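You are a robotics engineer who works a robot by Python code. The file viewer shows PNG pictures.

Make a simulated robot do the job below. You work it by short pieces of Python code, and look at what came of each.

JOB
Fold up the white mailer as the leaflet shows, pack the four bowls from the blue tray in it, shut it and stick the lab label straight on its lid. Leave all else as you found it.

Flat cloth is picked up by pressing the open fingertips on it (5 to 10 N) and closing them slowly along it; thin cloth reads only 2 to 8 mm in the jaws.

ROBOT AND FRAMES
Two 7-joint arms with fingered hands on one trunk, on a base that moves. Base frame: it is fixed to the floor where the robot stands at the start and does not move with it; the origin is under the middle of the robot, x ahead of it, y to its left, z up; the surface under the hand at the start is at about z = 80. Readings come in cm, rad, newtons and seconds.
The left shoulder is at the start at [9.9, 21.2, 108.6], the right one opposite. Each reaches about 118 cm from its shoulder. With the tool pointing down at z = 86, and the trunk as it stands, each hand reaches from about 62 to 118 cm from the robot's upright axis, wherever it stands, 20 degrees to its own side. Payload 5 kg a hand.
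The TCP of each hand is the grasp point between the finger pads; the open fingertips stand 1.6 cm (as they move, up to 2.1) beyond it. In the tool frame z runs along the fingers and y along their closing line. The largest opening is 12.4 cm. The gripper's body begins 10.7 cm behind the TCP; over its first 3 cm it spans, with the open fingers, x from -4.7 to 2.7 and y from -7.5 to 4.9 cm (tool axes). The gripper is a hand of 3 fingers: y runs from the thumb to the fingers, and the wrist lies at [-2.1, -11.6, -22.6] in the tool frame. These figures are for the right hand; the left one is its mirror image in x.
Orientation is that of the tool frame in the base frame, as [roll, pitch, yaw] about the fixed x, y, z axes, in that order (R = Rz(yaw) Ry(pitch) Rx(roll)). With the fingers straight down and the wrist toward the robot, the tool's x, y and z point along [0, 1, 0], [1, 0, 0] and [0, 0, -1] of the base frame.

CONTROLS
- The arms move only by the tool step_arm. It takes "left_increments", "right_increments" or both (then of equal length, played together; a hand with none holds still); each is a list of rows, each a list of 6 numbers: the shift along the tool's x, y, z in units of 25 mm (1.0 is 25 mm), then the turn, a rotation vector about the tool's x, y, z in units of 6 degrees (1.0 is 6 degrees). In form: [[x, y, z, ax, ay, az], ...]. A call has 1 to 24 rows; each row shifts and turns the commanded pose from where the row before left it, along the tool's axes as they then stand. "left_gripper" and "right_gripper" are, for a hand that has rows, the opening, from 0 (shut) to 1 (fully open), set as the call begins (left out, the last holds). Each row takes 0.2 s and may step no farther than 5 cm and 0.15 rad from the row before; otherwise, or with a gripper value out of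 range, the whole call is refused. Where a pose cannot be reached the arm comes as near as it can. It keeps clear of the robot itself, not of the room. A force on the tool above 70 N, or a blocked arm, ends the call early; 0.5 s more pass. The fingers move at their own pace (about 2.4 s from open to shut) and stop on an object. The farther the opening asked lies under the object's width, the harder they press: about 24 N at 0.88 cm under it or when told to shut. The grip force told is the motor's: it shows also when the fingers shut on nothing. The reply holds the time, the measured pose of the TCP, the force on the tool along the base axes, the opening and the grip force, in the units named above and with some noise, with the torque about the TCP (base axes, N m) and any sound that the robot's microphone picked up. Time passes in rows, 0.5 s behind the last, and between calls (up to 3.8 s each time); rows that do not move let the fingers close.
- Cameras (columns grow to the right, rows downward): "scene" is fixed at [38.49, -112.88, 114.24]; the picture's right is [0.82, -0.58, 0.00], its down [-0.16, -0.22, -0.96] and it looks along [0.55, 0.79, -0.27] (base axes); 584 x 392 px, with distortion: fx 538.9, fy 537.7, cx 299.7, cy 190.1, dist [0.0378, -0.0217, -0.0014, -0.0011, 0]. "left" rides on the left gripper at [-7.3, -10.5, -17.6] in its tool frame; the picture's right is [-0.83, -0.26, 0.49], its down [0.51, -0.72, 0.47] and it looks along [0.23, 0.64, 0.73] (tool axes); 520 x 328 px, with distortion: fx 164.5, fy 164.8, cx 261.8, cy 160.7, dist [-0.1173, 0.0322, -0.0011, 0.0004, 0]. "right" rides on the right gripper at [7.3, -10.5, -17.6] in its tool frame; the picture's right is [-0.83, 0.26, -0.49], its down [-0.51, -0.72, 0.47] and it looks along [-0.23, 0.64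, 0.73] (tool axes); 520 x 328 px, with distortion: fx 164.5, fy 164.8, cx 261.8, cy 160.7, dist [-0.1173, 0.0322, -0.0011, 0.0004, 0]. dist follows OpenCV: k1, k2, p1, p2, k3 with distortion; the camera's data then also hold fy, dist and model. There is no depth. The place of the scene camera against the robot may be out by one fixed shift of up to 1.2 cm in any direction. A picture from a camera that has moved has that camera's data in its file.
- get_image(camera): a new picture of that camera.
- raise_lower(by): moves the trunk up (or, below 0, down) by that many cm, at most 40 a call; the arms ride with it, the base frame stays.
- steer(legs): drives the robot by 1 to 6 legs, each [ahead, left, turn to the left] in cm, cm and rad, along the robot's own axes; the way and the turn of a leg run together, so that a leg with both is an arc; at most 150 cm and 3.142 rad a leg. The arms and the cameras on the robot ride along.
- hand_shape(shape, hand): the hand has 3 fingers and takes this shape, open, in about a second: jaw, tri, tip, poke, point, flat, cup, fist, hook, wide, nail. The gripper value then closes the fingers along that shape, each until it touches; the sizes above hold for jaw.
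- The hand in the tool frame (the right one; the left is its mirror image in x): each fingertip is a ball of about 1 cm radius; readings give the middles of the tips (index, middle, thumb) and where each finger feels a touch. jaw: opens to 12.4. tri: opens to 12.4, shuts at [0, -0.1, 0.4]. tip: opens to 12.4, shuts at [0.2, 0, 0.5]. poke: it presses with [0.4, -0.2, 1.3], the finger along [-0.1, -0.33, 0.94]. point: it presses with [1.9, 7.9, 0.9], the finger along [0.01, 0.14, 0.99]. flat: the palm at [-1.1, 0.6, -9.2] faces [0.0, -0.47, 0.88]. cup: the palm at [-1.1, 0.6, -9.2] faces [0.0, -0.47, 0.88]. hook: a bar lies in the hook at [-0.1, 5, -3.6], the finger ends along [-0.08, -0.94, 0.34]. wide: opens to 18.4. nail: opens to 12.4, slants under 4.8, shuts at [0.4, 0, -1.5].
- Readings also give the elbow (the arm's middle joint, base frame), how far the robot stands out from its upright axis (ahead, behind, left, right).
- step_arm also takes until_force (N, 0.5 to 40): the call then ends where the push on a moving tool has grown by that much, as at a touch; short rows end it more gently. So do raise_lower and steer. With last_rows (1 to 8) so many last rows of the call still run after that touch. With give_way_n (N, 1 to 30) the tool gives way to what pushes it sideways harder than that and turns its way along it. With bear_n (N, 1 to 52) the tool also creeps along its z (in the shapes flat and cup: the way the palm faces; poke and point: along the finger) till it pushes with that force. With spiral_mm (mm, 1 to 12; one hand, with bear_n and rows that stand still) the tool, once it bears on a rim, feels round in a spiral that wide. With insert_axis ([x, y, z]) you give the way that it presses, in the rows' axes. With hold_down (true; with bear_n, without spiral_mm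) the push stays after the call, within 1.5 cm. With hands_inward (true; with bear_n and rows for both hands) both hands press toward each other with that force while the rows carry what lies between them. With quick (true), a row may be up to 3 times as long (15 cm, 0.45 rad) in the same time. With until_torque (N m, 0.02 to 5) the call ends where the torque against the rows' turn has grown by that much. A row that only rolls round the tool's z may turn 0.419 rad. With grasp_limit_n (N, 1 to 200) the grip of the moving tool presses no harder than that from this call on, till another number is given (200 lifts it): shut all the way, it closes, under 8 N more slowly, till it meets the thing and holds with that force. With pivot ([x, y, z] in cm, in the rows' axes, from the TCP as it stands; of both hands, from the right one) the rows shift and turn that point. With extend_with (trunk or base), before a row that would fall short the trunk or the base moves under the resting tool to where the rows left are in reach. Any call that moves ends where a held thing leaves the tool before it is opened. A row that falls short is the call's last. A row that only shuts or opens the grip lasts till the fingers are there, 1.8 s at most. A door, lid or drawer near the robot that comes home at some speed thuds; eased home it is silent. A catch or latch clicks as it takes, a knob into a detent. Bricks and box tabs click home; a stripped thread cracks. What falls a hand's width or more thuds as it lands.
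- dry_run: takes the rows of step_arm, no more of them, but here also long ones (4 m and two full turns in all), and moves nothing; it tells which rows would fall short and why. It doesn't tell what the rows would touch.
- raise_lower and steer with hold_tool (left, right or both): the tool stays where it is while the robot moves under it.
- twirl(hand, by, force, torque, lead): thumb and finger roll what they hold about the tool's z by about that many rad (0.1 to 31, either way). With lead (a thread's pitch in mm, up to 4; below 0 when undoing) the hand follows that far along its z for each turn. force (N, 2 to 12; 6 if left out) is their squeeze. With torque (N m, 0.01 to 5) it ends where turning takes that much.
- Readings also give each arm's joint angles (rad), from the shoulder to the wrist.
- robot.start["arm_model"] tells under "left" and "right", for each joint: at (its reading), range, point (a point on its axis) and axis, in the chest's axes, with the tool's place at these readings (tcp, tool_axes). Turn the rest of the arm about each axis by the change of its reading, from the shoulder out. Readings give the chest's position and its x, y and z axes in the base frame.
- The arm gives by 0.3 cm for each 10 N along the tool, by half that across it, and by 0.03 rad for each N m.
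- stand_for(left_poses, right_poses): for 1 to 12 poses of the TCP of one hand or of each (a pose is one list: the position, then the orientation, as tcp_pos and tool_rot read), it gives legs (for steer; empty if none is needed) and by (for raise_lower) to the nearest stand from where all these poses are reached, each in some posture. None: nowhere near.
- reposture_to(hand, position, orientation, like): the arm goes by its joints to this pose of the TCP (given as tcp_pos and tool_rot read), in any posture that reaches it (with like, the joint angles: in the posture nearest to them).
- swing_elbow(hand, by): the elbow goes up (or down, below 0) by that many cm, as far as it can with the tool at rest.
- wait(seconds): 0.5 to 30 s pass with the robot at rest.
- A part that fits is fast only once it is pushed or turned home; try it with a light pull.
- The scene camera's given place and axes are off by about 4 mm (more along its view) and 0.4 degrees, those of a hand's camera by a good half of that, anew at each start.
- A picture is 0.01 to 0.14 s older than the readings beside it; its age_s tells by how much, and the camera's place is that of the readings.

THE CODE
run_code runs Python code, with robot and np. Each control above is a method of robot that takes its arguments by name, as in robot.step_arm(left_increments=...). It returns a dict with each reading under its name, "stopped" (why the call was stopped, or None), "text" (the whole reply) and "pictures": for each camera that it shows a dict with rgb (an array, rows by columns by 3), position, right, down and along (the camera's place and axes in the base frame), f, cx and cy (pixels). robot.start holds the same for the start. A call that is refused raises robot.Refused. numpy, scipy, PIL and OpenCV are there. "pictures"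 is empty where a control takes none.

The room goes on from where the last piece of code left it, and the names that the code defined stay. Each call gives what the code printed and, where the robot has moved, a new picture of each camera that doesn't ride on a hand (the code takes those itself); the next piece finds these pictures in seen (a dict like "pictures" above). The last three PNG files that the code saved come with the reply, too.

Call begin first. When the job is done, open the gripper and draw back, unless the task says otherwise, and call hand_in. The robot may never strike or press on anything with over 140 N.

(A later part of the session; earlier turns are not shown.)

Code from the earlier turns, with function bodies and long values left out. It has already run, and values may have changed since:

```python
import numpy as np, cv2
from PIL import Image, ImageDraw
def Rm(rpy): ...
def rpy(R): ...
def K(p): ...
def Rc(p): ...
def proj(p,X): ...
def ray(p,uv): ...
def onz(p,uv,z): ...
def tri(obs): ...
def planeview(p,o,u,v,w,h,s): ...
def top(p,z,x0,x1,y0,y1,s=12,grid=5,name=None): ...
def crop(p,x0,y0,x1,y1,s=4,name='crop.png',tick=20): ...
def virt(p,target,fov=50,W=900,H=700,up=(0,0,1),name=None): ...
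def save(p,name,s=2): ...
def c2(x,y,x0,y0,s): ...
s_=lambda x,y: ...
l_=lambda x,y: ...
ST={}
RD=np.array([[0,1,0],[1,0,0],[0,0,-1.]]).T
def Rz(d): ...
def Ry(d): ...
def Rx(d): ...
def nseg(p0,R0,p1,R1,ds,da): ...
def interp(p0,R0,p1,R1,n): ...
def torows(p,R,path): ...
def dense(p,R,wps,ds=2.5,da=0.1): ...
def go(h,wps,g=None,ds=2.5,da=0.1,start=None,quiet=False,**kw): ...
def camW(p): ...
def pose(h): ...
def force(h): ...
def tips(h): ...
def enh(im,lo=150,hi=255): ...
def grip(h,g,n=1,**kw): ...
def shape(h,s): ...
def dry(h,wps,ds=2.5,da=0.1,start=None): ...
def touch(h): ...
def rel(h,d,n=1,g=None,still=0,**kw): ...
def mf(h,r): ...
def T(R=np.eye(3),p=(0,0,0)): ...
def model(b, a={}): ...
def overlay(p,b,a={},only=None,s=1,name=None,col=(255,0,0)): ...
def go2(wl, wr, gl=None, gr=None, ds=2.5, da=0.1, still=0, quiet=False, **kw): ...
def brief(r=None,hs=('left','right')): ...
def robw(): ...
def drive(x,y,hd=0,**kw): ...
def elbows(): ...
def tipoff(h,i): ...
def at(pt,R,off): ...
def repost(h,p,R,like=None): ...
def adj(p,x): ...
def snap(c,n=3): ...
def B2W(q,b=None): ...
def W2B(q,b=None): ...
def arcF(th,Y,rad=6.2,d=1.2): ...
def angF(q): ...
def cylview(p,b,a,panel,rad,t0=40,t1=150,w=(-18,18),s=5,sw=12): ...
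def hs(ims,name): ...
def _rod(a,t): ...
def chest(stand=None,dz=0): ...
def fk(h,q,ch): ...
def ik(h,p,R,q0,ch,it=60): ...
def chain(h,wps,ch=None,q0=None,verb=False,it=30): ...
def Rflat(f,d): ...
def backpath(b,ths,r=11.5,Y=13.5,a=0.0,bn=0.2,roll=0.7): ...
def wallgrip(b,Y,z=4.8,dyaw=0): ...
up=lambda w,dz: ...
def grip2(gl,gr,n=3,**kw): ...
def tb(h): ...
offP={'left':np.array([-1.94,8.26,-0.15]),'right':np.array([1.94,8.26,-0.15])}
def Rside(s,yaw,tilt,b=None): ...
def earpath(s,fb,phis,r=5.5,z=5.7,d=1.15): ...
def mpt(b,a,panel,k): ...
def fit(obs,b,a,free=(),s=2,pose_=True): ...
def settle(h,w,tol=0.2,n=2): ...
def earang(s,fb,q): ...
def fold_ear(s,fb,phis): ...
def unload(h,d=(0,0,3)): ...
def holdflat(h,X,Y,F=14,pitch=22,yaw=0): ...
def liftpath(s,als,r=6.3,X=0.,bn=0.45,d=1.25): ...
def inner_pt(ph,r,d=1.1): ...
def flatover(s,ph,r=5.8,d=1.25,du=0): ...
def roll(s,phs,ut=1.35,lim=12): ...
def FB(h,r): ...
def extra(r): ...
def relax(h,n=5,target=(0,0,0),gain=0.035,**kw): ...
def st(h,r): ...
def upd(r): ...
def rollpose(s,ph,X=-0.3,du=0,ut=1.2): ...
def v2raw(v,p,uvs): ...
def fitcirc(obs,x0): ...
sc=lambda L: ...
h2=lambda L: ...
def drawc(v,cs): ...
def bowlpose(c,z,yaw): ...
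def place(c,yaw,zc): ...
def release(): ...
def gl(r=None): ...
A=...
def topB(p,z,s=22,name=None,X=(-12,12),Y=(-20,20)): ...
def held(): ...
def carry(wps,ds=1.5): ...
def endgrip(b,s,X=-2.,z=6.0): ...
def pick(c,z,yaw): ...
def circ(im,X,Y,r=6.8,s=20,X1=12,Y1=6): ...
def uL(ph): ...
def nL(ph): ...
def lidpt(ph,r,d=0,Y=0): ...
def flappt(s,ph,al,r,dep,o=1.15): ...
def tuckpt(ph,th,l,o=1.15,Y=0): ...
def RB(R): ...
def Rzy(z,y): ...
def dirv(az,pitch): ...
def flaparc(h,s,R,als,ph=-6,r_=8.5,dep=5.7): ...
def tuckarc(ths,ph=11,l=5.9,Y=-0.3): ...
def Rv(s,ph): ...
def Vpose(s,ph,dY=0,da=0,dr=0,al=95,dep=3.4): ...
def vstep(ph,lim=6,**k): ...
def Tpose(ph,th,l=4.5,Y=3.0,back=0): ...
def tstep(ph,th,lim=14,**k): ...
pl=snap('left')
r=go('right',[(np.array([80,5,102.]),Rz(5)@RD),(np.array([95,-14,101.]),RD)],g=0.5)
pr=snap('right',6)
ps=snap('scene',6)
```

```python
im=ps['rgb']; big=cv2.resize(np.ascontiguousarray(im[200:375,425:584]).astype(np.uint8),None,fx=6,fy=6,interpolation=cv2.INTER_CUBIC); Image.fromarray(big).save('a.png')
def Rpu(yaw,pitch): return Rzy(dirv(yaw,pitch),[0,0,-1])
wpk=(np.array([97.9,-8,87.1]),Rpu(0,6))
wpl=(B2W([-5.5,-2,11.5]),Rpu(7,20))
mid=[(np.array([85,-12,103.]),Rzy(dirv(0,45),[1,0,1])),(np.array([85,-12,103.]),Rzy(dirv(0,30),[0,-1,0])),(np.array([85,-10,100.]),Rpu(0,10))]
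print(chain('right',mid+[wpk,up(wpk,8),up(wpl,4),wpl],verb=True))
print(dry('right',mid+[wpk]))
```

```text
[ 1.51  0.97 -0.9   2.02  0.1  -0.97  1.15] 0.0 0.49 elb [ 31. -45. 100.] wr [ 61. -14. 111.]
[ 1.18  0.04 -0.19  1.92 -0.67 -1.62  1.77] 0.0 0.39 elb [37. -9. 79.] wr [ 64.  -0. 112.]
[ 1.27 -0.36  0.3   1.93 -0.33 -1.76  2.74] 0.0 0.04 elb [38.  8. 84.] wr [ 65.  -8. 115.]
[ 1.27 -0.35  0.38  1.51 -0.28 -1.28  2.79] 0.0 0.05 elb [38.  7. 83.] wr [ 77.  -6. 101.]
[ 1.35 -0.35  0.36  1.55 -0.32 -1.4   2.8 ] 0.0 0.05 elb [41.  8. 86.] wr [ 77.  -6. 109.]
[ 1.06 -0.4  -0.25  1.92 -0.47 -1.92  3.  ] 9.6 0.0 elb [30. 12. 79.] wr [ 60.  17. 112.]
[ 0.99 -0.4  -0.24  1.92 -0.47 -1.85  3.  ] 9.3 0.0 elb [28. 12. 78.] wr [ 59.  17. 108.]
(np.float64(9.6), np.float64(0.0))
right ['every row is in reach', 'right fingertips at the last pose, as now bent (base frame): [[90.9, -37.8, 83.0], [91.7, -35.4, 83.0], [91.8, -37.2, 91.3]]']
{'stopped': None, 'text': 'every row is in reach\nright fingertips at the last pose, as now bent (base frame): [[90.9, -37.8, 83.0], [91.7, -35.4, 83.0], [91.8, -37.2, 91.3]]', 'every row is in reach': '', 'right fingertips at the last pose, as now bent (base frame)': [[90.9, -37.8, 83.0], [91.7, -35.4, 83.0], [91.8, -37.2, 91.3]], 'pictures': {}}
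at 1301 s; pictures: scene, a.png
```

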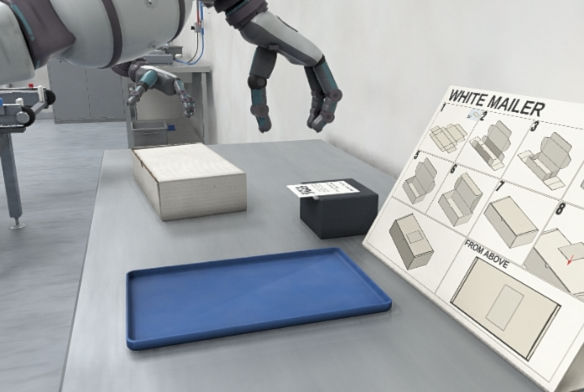

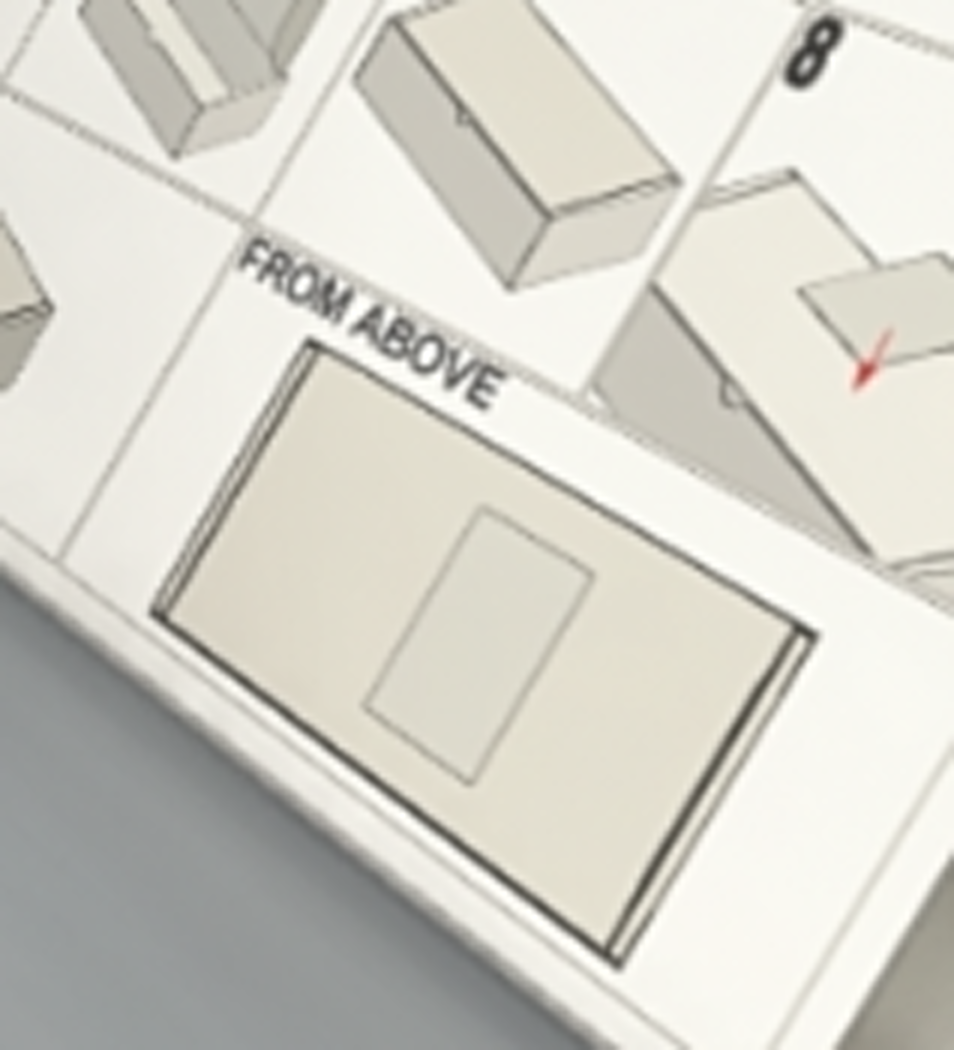

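```python
Hm=cv2.getPerspectiveTransform(np.float32([[307,341],[819,635],[619,968],[151,613]]),np.float32([[8.6,17.05],[8.6,-17.05],[-8.6,-17.05],[-8.6,17.05]]))
q=cv2.perspectiveTransform(np.float32([[[484,506],[595,573],[471,785],[364,708]]]),Hm)[0]; print(q,q.mean(0))
rng=np.array(robot.start['arm_model']['right']['range']); print(rng)
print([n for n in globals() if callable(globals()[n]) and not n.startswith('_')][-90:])
print(ST['right_joints'] if 'right_joints' in ST else [k for k in ST])
import io,contextlib
def search(h,w,ch=None,n=40):
    out=[]; rs=np.random.RandomState(0); rg=np.array(robot.start['arm_model'][h]['range'])
    for i in range(n):
        q0=rg[:,0]+(rg[:,1]-rg[:,0])*(0.15+0.7*rs.rand(7))
        f=io.StringIO()
        with contextlib.redirect_stdout(f): e,m=chain(h,[w,w,w],ch,q0=q0,verb=True,it=60)
        ln=f.getvalue().strip().split('\n')[-1]
        out.append(ln)
    return sorted(set(out))
for l in search('right',wpk,n=16): print(l)
```

```text
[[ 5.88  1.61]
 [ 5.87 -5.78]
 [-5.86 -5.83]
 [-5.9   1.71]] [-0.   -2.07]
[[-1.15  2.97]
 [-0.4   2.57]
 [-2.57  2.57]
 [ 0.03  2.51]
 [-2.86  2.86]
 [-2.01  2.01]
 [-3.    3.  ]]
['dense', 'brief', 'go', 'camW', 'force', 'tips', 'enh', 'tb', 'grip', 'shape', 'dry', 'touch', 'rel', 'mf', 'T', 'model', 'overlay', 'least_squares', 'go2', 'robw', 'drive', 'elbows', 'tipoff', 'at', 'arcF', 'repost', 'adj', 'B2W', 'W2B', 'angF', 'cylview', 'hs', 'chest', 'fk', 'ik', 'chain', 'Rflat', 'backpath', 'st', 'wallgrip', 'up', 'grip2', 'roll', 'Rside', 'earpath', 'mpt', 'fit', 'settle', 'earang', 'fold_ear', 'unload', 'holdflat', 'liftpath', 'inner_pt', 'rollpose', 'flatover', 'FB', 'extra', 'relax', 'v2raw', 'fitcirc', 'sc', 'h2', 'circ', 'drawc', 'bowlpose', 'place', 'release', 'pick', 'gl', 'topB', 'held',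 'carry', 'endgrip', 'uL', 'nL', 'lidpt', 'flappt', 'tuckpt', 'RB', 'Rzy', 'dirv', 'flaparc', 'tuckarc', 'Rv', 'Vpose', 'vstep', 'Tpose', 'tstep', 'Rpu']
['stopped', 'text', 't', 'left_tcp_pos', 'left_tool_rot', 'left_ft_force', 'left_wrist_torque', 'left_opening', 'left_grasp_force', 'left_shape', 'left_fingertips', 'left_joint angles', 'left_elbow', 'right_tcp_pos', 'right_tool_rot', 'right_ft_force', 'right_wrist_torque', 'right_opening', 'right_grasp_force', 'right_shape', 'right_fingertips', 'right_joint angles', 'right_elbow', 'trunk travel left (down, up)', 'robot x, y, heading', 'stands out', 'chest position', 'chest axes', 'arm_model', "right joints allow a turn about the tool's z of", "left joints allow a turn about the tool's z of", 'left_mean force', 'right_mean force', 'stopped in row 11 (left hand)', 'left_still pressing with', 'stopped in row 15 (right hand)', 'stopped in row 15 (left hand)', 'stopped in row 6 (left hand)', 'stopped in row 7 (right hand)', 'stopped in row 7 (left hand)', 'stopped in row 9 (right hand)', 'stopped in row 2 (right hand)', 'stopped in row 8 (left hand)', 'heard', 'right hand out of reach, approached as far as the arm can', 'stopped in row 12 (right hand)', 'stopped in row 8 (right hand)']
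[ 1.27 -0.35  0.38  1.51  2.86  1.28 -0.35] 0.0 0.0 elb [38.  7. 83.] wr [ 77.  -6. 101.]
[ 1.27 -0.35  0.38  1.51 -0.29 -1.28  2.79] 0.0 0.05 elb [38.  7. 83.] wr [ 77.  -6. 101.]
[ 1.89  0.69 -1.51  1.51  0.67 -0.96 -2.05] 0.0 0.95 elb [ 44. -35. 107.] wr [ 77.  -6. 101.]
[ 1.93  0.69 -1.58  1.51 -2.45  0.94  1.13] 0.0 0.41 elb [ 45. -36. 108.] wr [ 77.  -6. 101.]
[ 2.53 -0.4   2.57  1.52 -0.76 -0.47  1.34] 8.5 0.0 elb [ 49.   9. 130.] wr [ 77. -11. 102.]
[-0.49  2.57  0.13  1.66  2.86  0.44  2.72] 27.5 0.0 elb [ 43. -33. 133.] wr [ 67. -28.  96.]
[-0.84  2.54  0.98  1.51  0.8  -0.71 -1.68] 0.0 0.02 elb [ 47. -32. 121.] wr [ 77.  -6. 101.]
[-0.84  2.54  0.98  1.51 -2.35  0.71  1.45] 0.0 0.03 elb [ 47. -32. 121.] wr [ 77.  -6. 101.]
at 1301 s; pictures: none, as the robot has not moved
```

```python
mid=[(np.array([84,-12,104.]),Rzy(dirv(20,65),dirv(45,0))),(np.array([84,-10,104.]),Rzy(dirv(20,35),[0,1,0])),(np.array([86,-9,100.]),Rzy(dirv(10,18),[0,0.7,-0.7])),(np.array([88,-8,95.]),Rpu(0,8))]
print(chain('right',mid+[wpk,up(wpk,8),up(wpl,4),wpl],verb=True))
print(chain('right',[up(wpl,4),wpl],chest((-2,30,0)),q0=np.array([1.89,0.69,-1.51,1.51,0.67,-0.96,-2.05]),verb=True))
r=dry('right',mid+[wpk])
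```

```text
[ 1.68  0.97 -0.83  1.72  1.43 -0.9  -0.3 ] 0.0 0.8 elb [ 34. -46. 105.] wr [ 70. -25. 121.]
[ 1.47  0.87 -0.56  1.67  1.79 -0.99 -1.63] 0.0 0.84 elb [ 33. -43.  98.] wr [ 71. -27. 117.]
[ 1.61  0.91 -0.85  1.78  1.38 -1.03 -2.1 ] 0.0 0.74 elb [ 35. -44. 102.] wr [ 69. -19. 116.]
[ 1.87  0.83 -1.36  1.85  0.72 -1.22 -2.05] 0.0 0.67 elb [ 40. -41. 108.] wr [ 67.  -6. 110.]
[ 1.86  0.69 -1.48  1.51  0.67 -0.97 -2.07] 0.0 0.93 elb [ 44. -35. 106.] wr [ 77.  -6. 101.]
[ 1.97  0.71 -1.48  1.55  0.77 -1.05 -2.11] 0.0 0.89 elb [ 44. -36. 110.] wr [ 77.  -6. 109.]
[ 2.11  0.43 -1.58  1.92  0.98 -1.45 -1.73] 0.0 0.56 elb [ 51. -24. 115.] wr [ 58.  19. 114.]
[ 2.07  0.43 -1.62  1.91  0.92 -1.42 -1.71] 0.0 0.59 elb [ 51. -24. 113.] wr [ 58.  19. 110.]
(np.float64(0.0), np.float64(0.56))
[ 2.06  0.78 -1.52  2.08  0.98 -1.38 -1.92] 0.0 0.44 elb [ 43. -22. 113.] wr [ 58.  19. 114.]
[ 2.    0.78 -1.54  2.07  0.91 -1.35 -1.91] 0.0 0.44 elb [ 43. -22. 111.] wr [ 58.  19. 110.]
(np.float64(0.0), np.float64(0.44))
right ['every row is in reach', 'right fingertips at the last pose, as now bent (base frame): [[90.9, -37.8, 83.0], [91.7, -35.5, 83.0], [91.8, -37.2, 91.3]]']
at 1304 s; pictures: scene
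```

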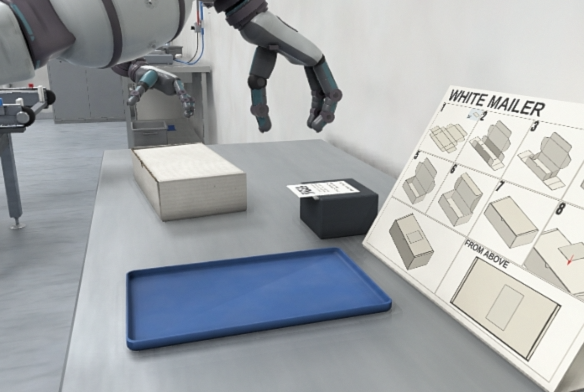

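```python
r=go('right',mid,g=0.2,grasp_limit_n=10); elbows()
wpre=(np.array([92.5,-8,88.5]),Rpu(0,8))
r=go('right',[wpre],ds=1.0,until_force=3); settle('right',wpre,0.12)
print(tips('right'))
pr=snap('right',5); ps=snap('scene',5)
save(pr,'a.png'); top(pr,87.1,90,115,-17,1,s=36,grid=1,name='b.png'); virt(ps,[93,-8,87],fov=20,W=1000,H=600,name='c.png')
```

```text
t=1310.7 R p=[ 84.65  -9.71 102.87] F=[ 0.6  0.1 -0.9] op=2.66 g=0.1  |   
t=1314.7 R p=[88.06 -7.88 95.01] F=[0.7 0.4 0.1] op=2.66 g=0.0  |   
elbows [ 29.98  76.1  122.3 ] [ 39.72 -40.16 104.75] J [2.503, 1.101, -2.328, 1.326, -0.086, 0.848, 2.862] [1.778, 0.813, -1.237, 1.848, 0.686, -1.262, -2.101]
t=1318.8 R p=[92.44 -8.07 88.52] F=[-0.9 -0.2  0.3] op=2.66 g=0.1  |   
[[92.59 -8.94 86.26]
 [92.6  -6.51 86.26]
 [93.09 -8.07 90.82]]
at 1326 s; pictures: scene, a.png, b.png, c.png
```

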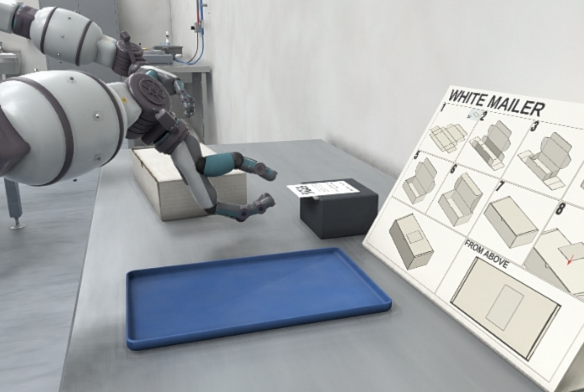

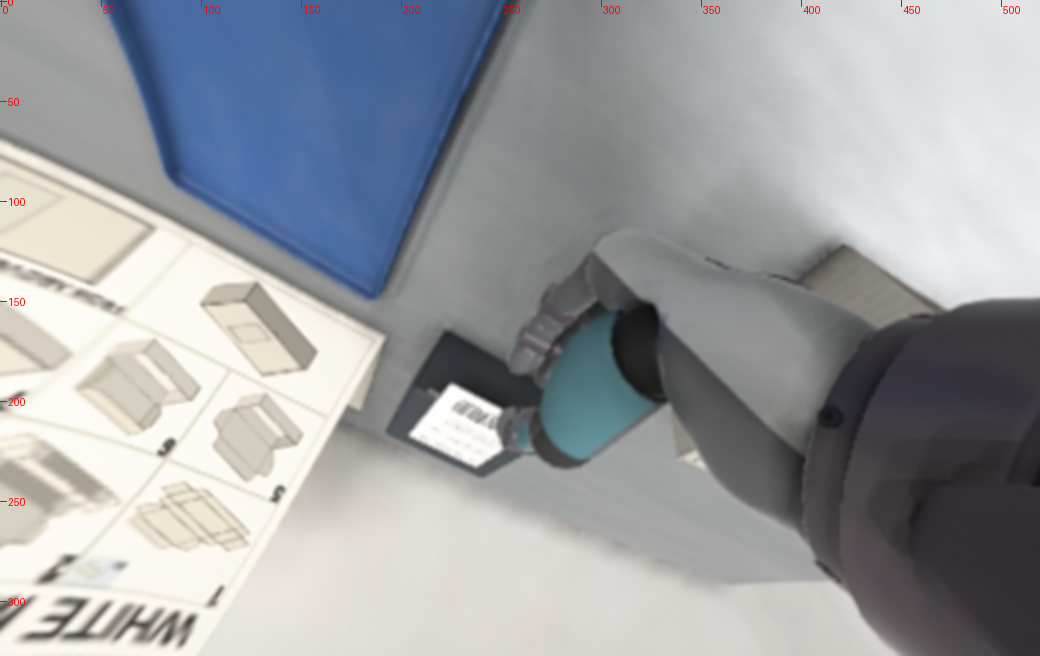

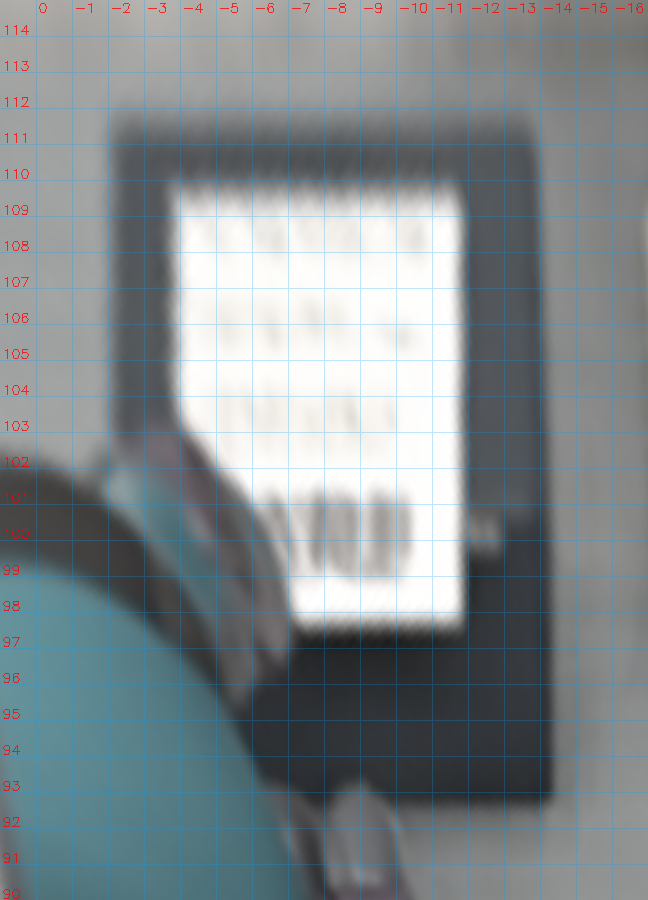

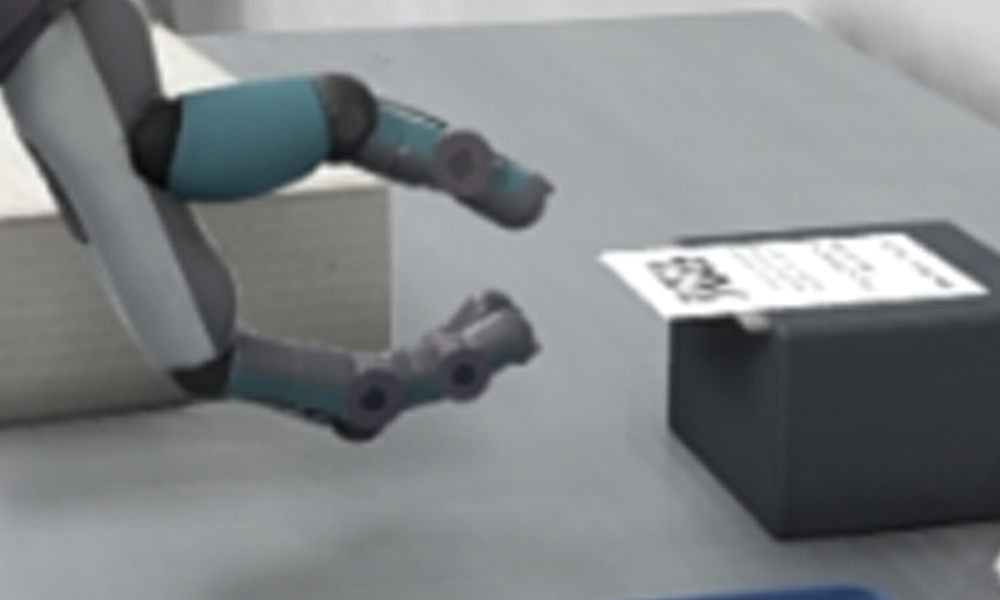

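```python
Rk=Rpu(0,4.5)
w1=(np.array([94,-7.95,87.35]),Rk); wpk=(np.array([97.85,-7.95,87.35]),Rk)
r=go('right',[w1],g=0.14,ds=0.5,until_force=2.5); settle('right',w1,0.1); print(tips('right'))
r=go('right',[wpk],ds=0.4,until_force=1.5); assert not r['stopped']; settle('right',wpk,0.1); print(tips('right'),touch('right'),mf('right',r))
pr=snap('right',5); ps=snap('scene',5)
top(pr,87.3,90,115,-17,1,s=30,grid=1,name='b.png'); virt(ps,[98,-8,86],fov=16,W=1000,H=600,name='c.png')
```

```text
t=1329.4 R p=[94.14 -7.81 87.33] F=[ 0.4 -0.5  0. ] op=1.68 g=0.1  |   
[[94.39 -9.01 85.54]
 [94.44 -6.39 85.49]
 [94.67 -8.02 89.15]]
t=1334.2 R p=[97.76 -7.96 87.53] F=[-0.1 -0.  -0.2] op=1.78 g=0.0  |   
[[98.06 -8.96 85.63]
 [98.11 -6.35 85.57]
 [98.32 -7.97 89.23]] None [-0.1 -0.  -0.2]
at 1343 s; pictures: scene, b.png, c.png
```

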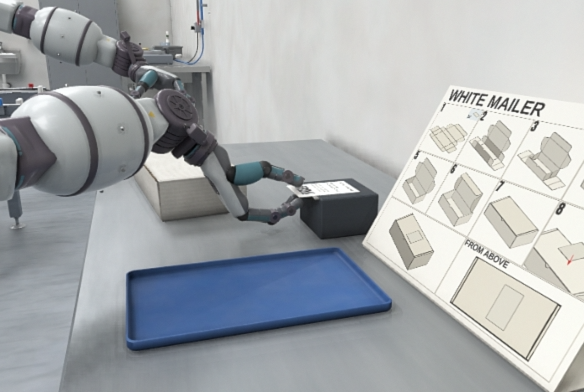

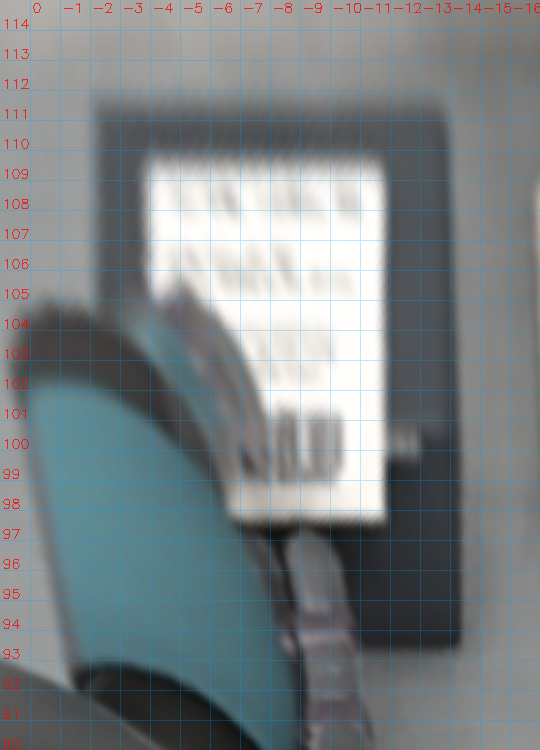

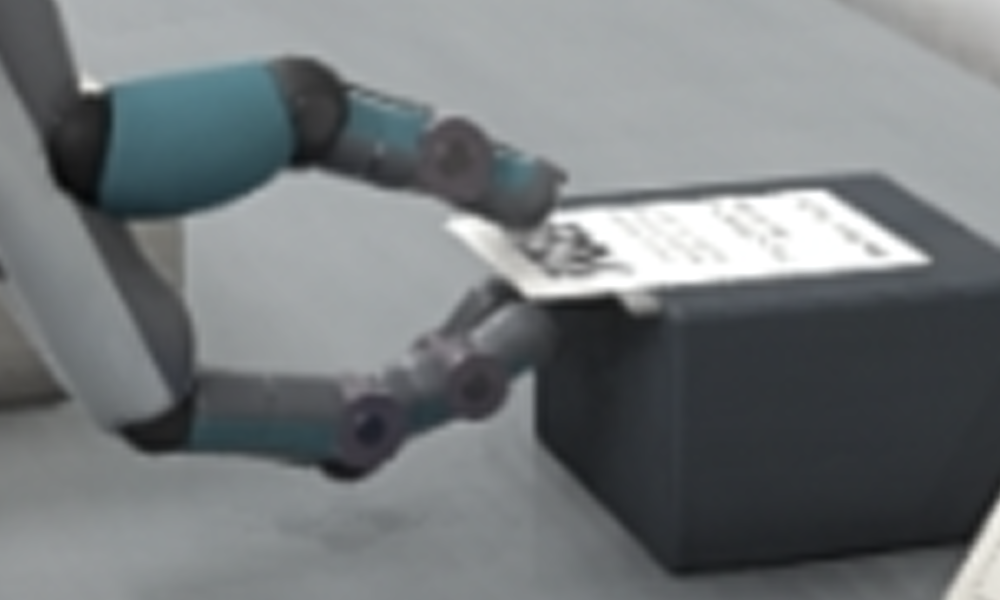

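```python
r=rel('right',[0.38,0,-0.08],2,still=3,until_force=1.5); print(tips('right'),touch('right'),mf('right',r),r['stopped'])
r=grip('right',0.0,6,grasp_limit_n=8); gl(r); brief(r,('right',))
pr=snap('right',5); ps=snap('scene',5)
top(pr,87.3,90,115,-17,1,s=30,grid=1,name='b.png'); virt(ps,[98,-8,86],fov=16,W=1000,H=600,name='c.png')
```

```text
[[98.42 -9.02 85.56]
 [98.47 -6.41 85.5 ]
 [98.67 -8.02 89.17]] None [-0.   0.3  0.1] None
 z 87.37 op 0.02 g 7.4 F [0.4 0.  0.6] Tq [-0.04, 0.0, 0.06] touch [[0.88, -0.19, 0.31], [-1.64, -0.2, 0.36], [-0.04, -0.28, 0.38]] tips [[0.85, 0.63, 0.25], [-1.59, 0.67, 0.48], [-0.04, -1.02, 0.3]]
t=1349.0 R p=[98.17 -7.85 87.37] F=[0.4 0.  0.6] op=0.02 g=7.4 T=[[98.5, -8.73, 87.54], [98.53, -6.21, 87.54], [98.57, -7.81, 87.62]] |
at 1356 s; pictures: scene, b.png, c.png
```

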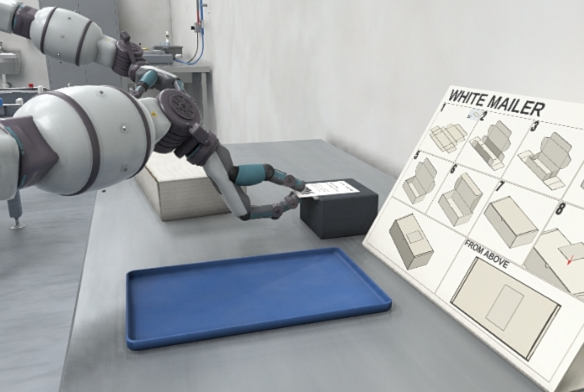

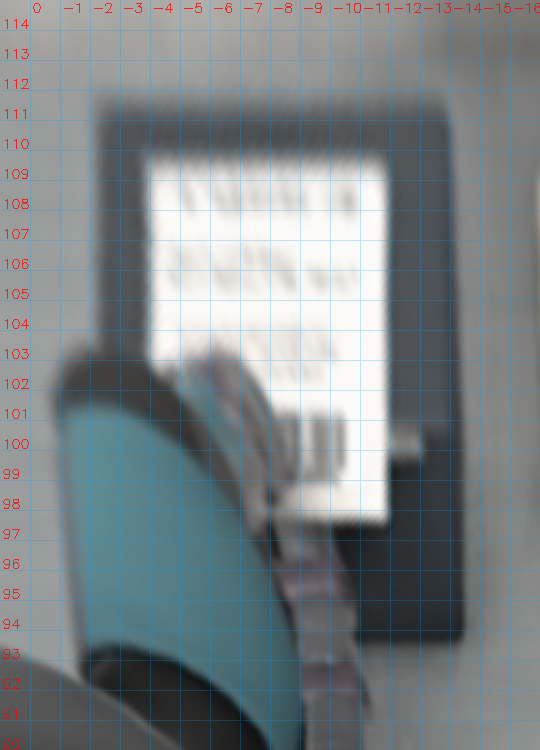

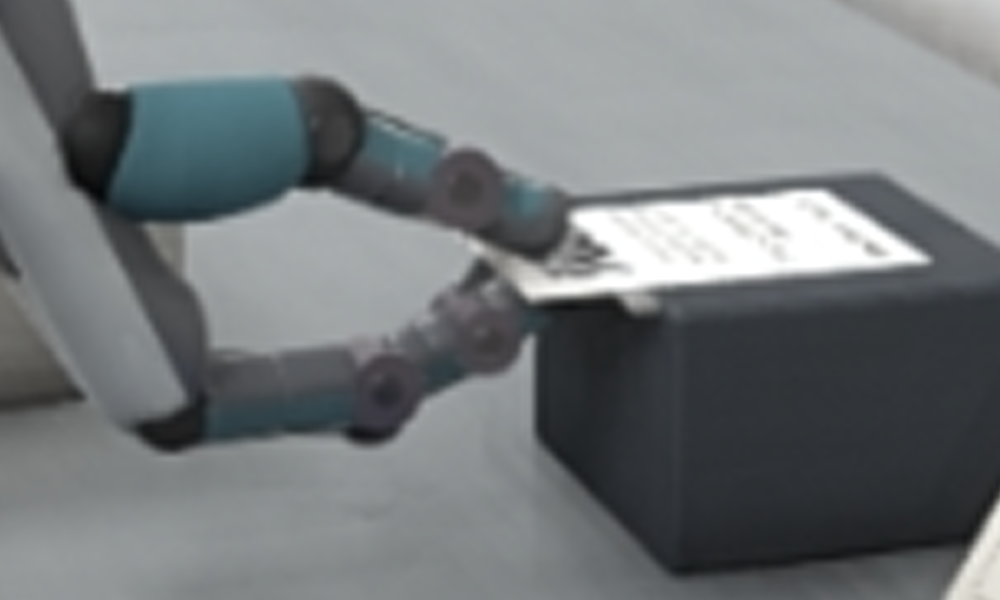

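```python
r=grip('right',0.0,3,grasp_limit_n=12); gl(r)
for i in range(5):
    r=rel('right',[-0.05,0,0.3],1,still=3); gl(r)
    if r['stopped'] or np.linalg.norm(mf('right',r))>5: print(r['stopped']); break
pr=snap('right',3); ps=snap('scene',3)
top(pr,pose('right')[0][2],90,115,-17,1,s=30,grid=1,name='b.png'); virt(ps,[100,-8,87],fov=16,W=1000,H=600,name='c.png')
```

```text
z 87.36 op 0.0 g 12.1 F [1.8 0.1 2. ] Tq [-0.07, -0.02, -0.01] touch [[0.79, -0.21, 0.31], [-1.49, -0.21, 0.38], [0.08, -0.33, 0.33]] tips [[0.78, 0.53, 0.3], [-1.52, 0.53, 0.4], [0.13, -1.08, 0.31]]
 z 87.51 op 0.0 g 12.5 F [0.  0.1 0.6] Tq [-0.04, 0.02, -0.02] touch [[0.78, -0.11, 0.31], [-1.51, -0.19, 0.38], [-0.02, -0.25, 0.39]] tips [[0.81, 0.62, 0.4], [-1.64, 0.49, 0.38], [0.02, -0.94, 0.33]]
 z 87.88 op 0.0 g 11.5 F [-0.  -0.   0.1] Tq [0.0, -0.02, -0.03] touch [[0.77, -0.09, 0.33], [-1.52, -0.17, 0.41], [-0.04, -0.23, 0.4]] tips [[0.81, 0.62, 0.4], [-1.64, 0.49, 0.38], [0.02, -0.94, 0.33]]
 z 88.2 op 0.0 g 11.9 F [-0.   0.1 -0. ] Tq [0.03, -0.01, 0.02] touch [[0.75, -0.08, 0.38], [-1.5, -0.34, 0.43], [-0.01, -0.15, 0.42]] tips [[0.81, 0.62, 0.4], [-1.64, 0.49, 0.38], [0.02, -0.97, 0.34]]
 z 88.54 op 0.0 g 12.0 F [0.1 0.2 0.3] Tq [-0.04, 0.03, 0.01] touch [[0.79, -0.1, 0.25], [-1.56, -0.25, 0.42], [0.01, -0.19, 0.41]] tips [[0.77, 0.62, 0.23], [-1.64, 0.49, 0.38], [0.02, -0.97, 0.34]]
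 z 88.84 op 0.0 g 12.4 F [ 0.4 -0.1 -0.2] Tq [0.0, -0.01, 0.01] touch [[0.72, -0.13, 0.26], [-1.6, -0.35, 0.37], [-0.02, -0.2, 0.41]] tips [[0.77, 0.62, 0.23], [-1.64, 0.49, 0.38], [0.02, -0.97, 0.34]]
at 1371 s; pictures: scene, b.png, c.png
```

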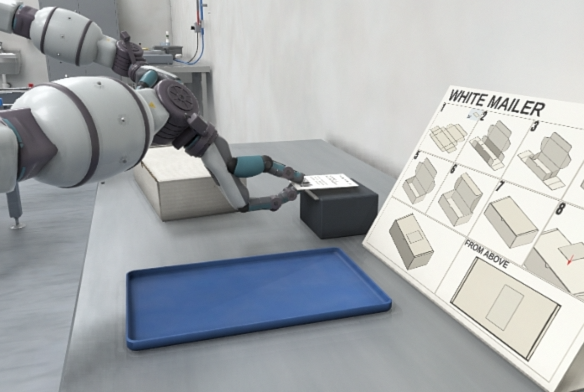

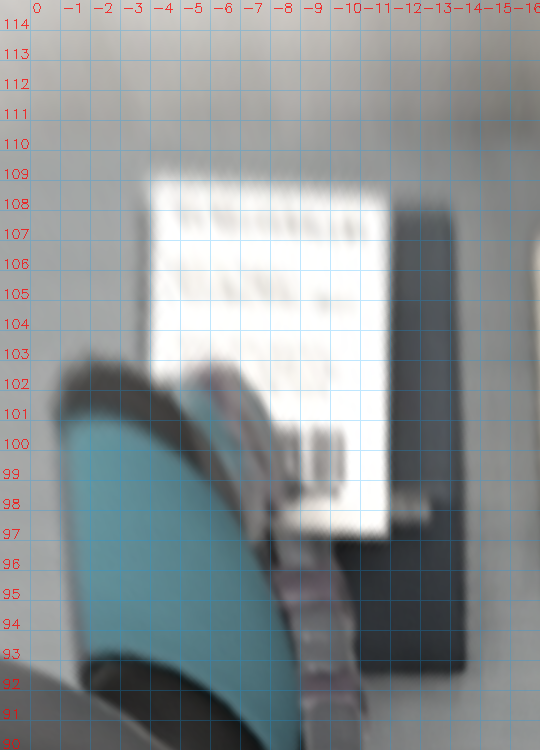

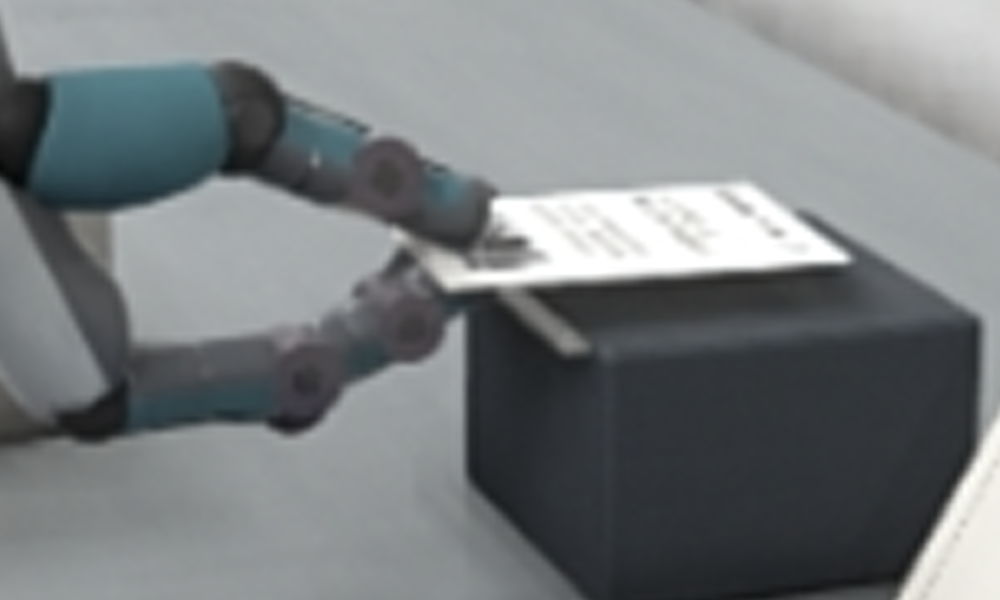

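```python
r=go('right',[(np.array([95,-8,93.]),Rk),(np.array([86,-8,97.]),Rk)],ds=1.2); gl(r)
BX=np.array([81.6,21.9,8.0])
def Rpin(yaw=-70): return RB(Rz(yaw)@Rx(0)@RD)
wl=at(B2W([5.0,-2,20]),Rpin(),offP['left'])
wmid=(np.array([80,42,103.]),Rz(-60)@RD)
print(chain('left',[wmid,wl,up(wl,-11)],verb=True))
print(chain('left',[wmid,wl,up(wl,-11)],q0=np.array([1.88,0.82,-0.8,1.39,1.58,-1.26,-0.2]),verb=True))
```

```text
t=1375.8 R p=[86.11 -8.04 96.93] F=[-0.9  0.2  0.6] op=0.0 g=12.3 T=[[86.36, -8.98, 97.04], [86.51, -6.57, 97.16], [86.5, -7.98, 97.23]] |   
 z 96.93 op 0.0 g 12.3 F [-0.9  0.2  0.6] Tq [-0.02, -0.01, 0.01] touch [[0.94, -0.13, 0.24], [-1.47, -0.26, 0.38], [-0.06, -0.33, 0.36]] tips [[0.95, 0.67, 0.38], [-1.56, 0.39, 0.44], [-0.01, -1.14, 0.33]]
[ 2.18  0.97 -1.44  1.49 -1.23  1.18  2.59] 0.0 0.41 elb [ 37.  72. 118.] wr [ 76.  53. 126.]
[ 2.17  0.74 -1.48  1.4  -1.29  1.09  2.67] 0.0 0.33 elb [ 44.  64. 118.] wr [ 81.  40. 122.]
[ 2.04  0.75 -1.51  1.41 -1.34  0.97  2.63] 0.0 0.37 elb [ 44.  64. 112.] wr [ 81.  40. 111.]
(np.float64(0.0), np.float64(0.33))
[ 1.91  0.91 -1.02  1.49  1.71 -1.36 -0.51] 0.0 0.64 elb [ 38.  70. 111.] wr [ 76.  53. 126.]
[ 1.92  0.69 -1.08  1.4   1.61 -1.3  -0.43] 0.0 0.71 elb [ 45.  62. 109.] wr [ 81.  40. 122.]
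[ 1.77  0.69 -1.08  1.41  1.54 -1.19 -0.49] 0.0 0.82 elb [ 44.  63. 104.] wr [ 81.  40. 111.]
(np.float64(0.0), np.float64(0.64))
at 1376 s; pictures: scene
```

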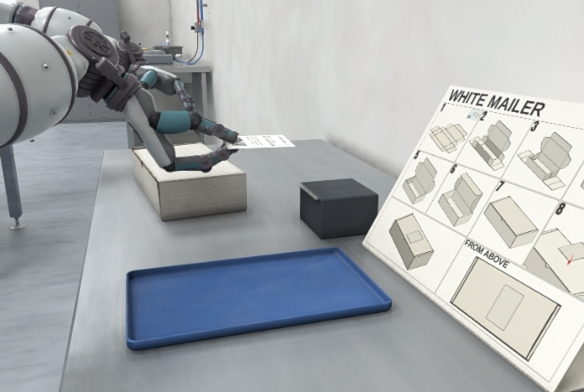

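```python
r=go('left',[wmid]); r=shape('left','point')
r=go('left',[wl]); settle('left',wl,0.15); elbows()
pl=snap('left',6)
topB(pl,7.85,24,'a.png',(-12,12),(-20,20)); save(pl,'b.png')
```

```text
t=1381.8 L p=[ 79.86  42.16 103.01] F=[ 0.5  0.1 -0.2] op=11.65 g=0.1  |   
t=1385.6 L p=[84.78 28.6  99.94] F=[-0.  -0.2  0.1] op=11.9 g=0.1  |   
elbows [ 43.56  62.34 128.59] [ 38.9  -41.78 104.86] J [2.51, 0.691, -2.039, 1.398, -0.874, 0.85, 2.508] [1.78, 0.852, -1.241, 1.932, 0.634, -1.269, -2.049]
at 1387 s; pictures: scene, a.png, b.png
```

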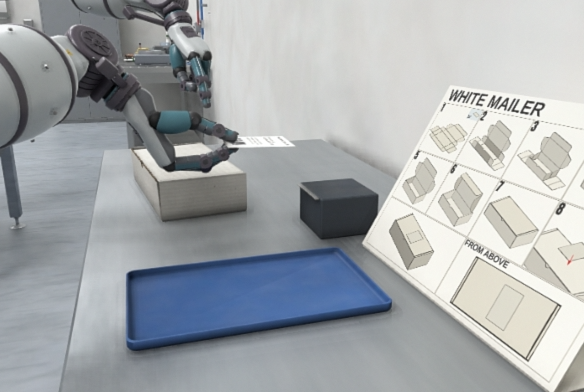

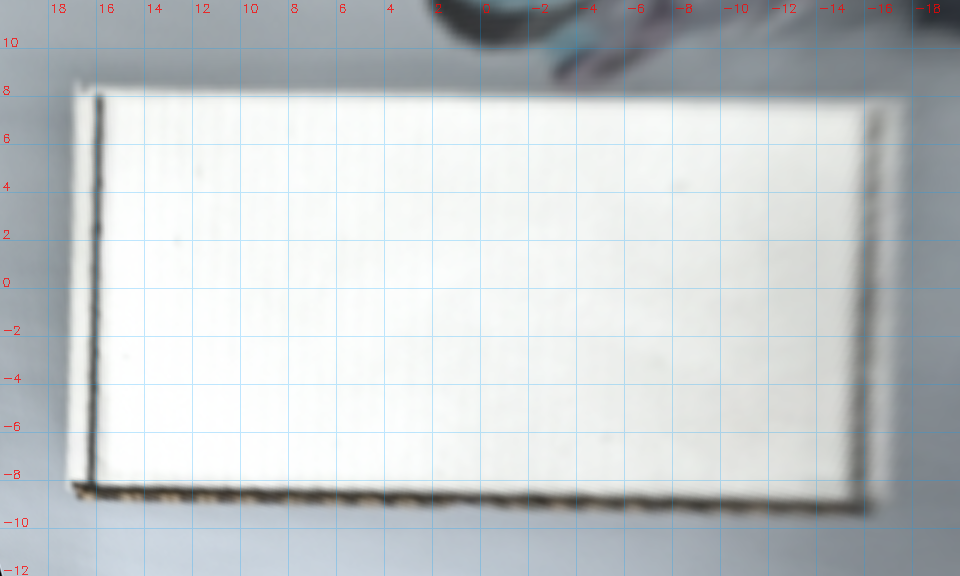

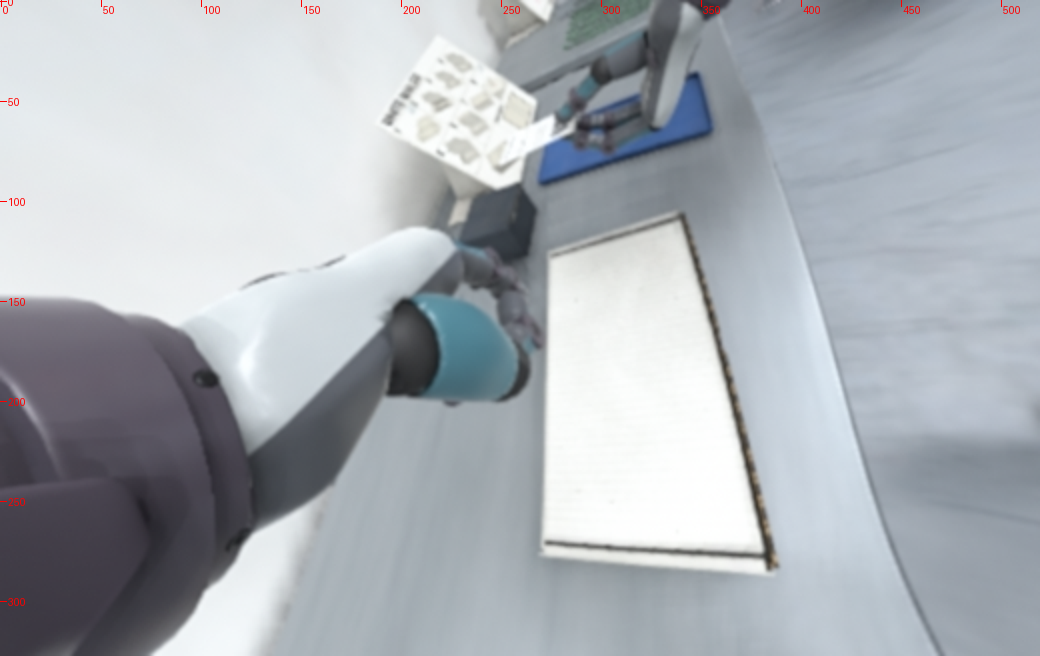

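```python
BX=np.array([81.22,21.68,6.8])
wl=at(B2W([5.0,5,17]),Rpin(),offP['left'])
r=go('left',[wl],quiet=True)
Rlab=RB(Rpu(0,21))
wh=(B2W([-5.0,-2.07,14.5]),Rlab)
r=go('right',[(np.array([80,3,97.]),Rpu(4,12)),up(wh,1.5),wh],ds=1.2,da=0.05); settle('right',wh,0.12); gl(r); elbows()
pl=snap('left',6); pr=snap('right',6); ps=snap('scene',6)
vl=virt(pl,B2W([0,-2,12]),fov=45,W=900,H=700,name='a.png'); vr=virt(pr,B2W([0,-2,12]),fov=50,W=900,H=700,name='b.png'); vs=virt(ps,B2W([0,-2,11]),fov=13,W=900,H=600,name='c.png')
```

```text
t=1393.1 R p=[76.78 17.9  96.34] F=[ 0.8 -0.7 -0.1] op=0.0 g=11.6 T=[[77.28, 17.16, 96.33], [77.05, 19.51, 96.44], [77.23, 17.93, 96.42]] |   
t=1393.9 R p=[76.33 18.97 94.67] F=[-0.5 -0.5 -0.8] op=0.0 g=12.1 T=[[76.75, 18.23, 94.73], [76.61, 20.53, 94.83], [76.81, 19.09, 94.84]] |   
 z 94.46 op 0.0 g 11.8 F [-0.5 -0.5 -0.8] Tq [0.0, 0.01, 0.02] touch [[0.74, -0.24, 0.27], [-1.54, -0.36, 0.36], [-0.02, -0.3, 0.37]] tips [[0.8, 0.45, 0.41], [-1.62, 0.41, 0.44], [-0.09, -1.13, 0.25]]
elbows [ 41.17  66.73 126.38] [ 50.34 -23.42 104.19] J [2.468, 0.796, -2.028, 1.414, -0.878, 0.873, 2.402] [1.847, 0.4, -1.295, 1.904, 0.826, -1.635, -1.901]
at 1395 s; pictures: scene, a.png, b.png, c.png
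```

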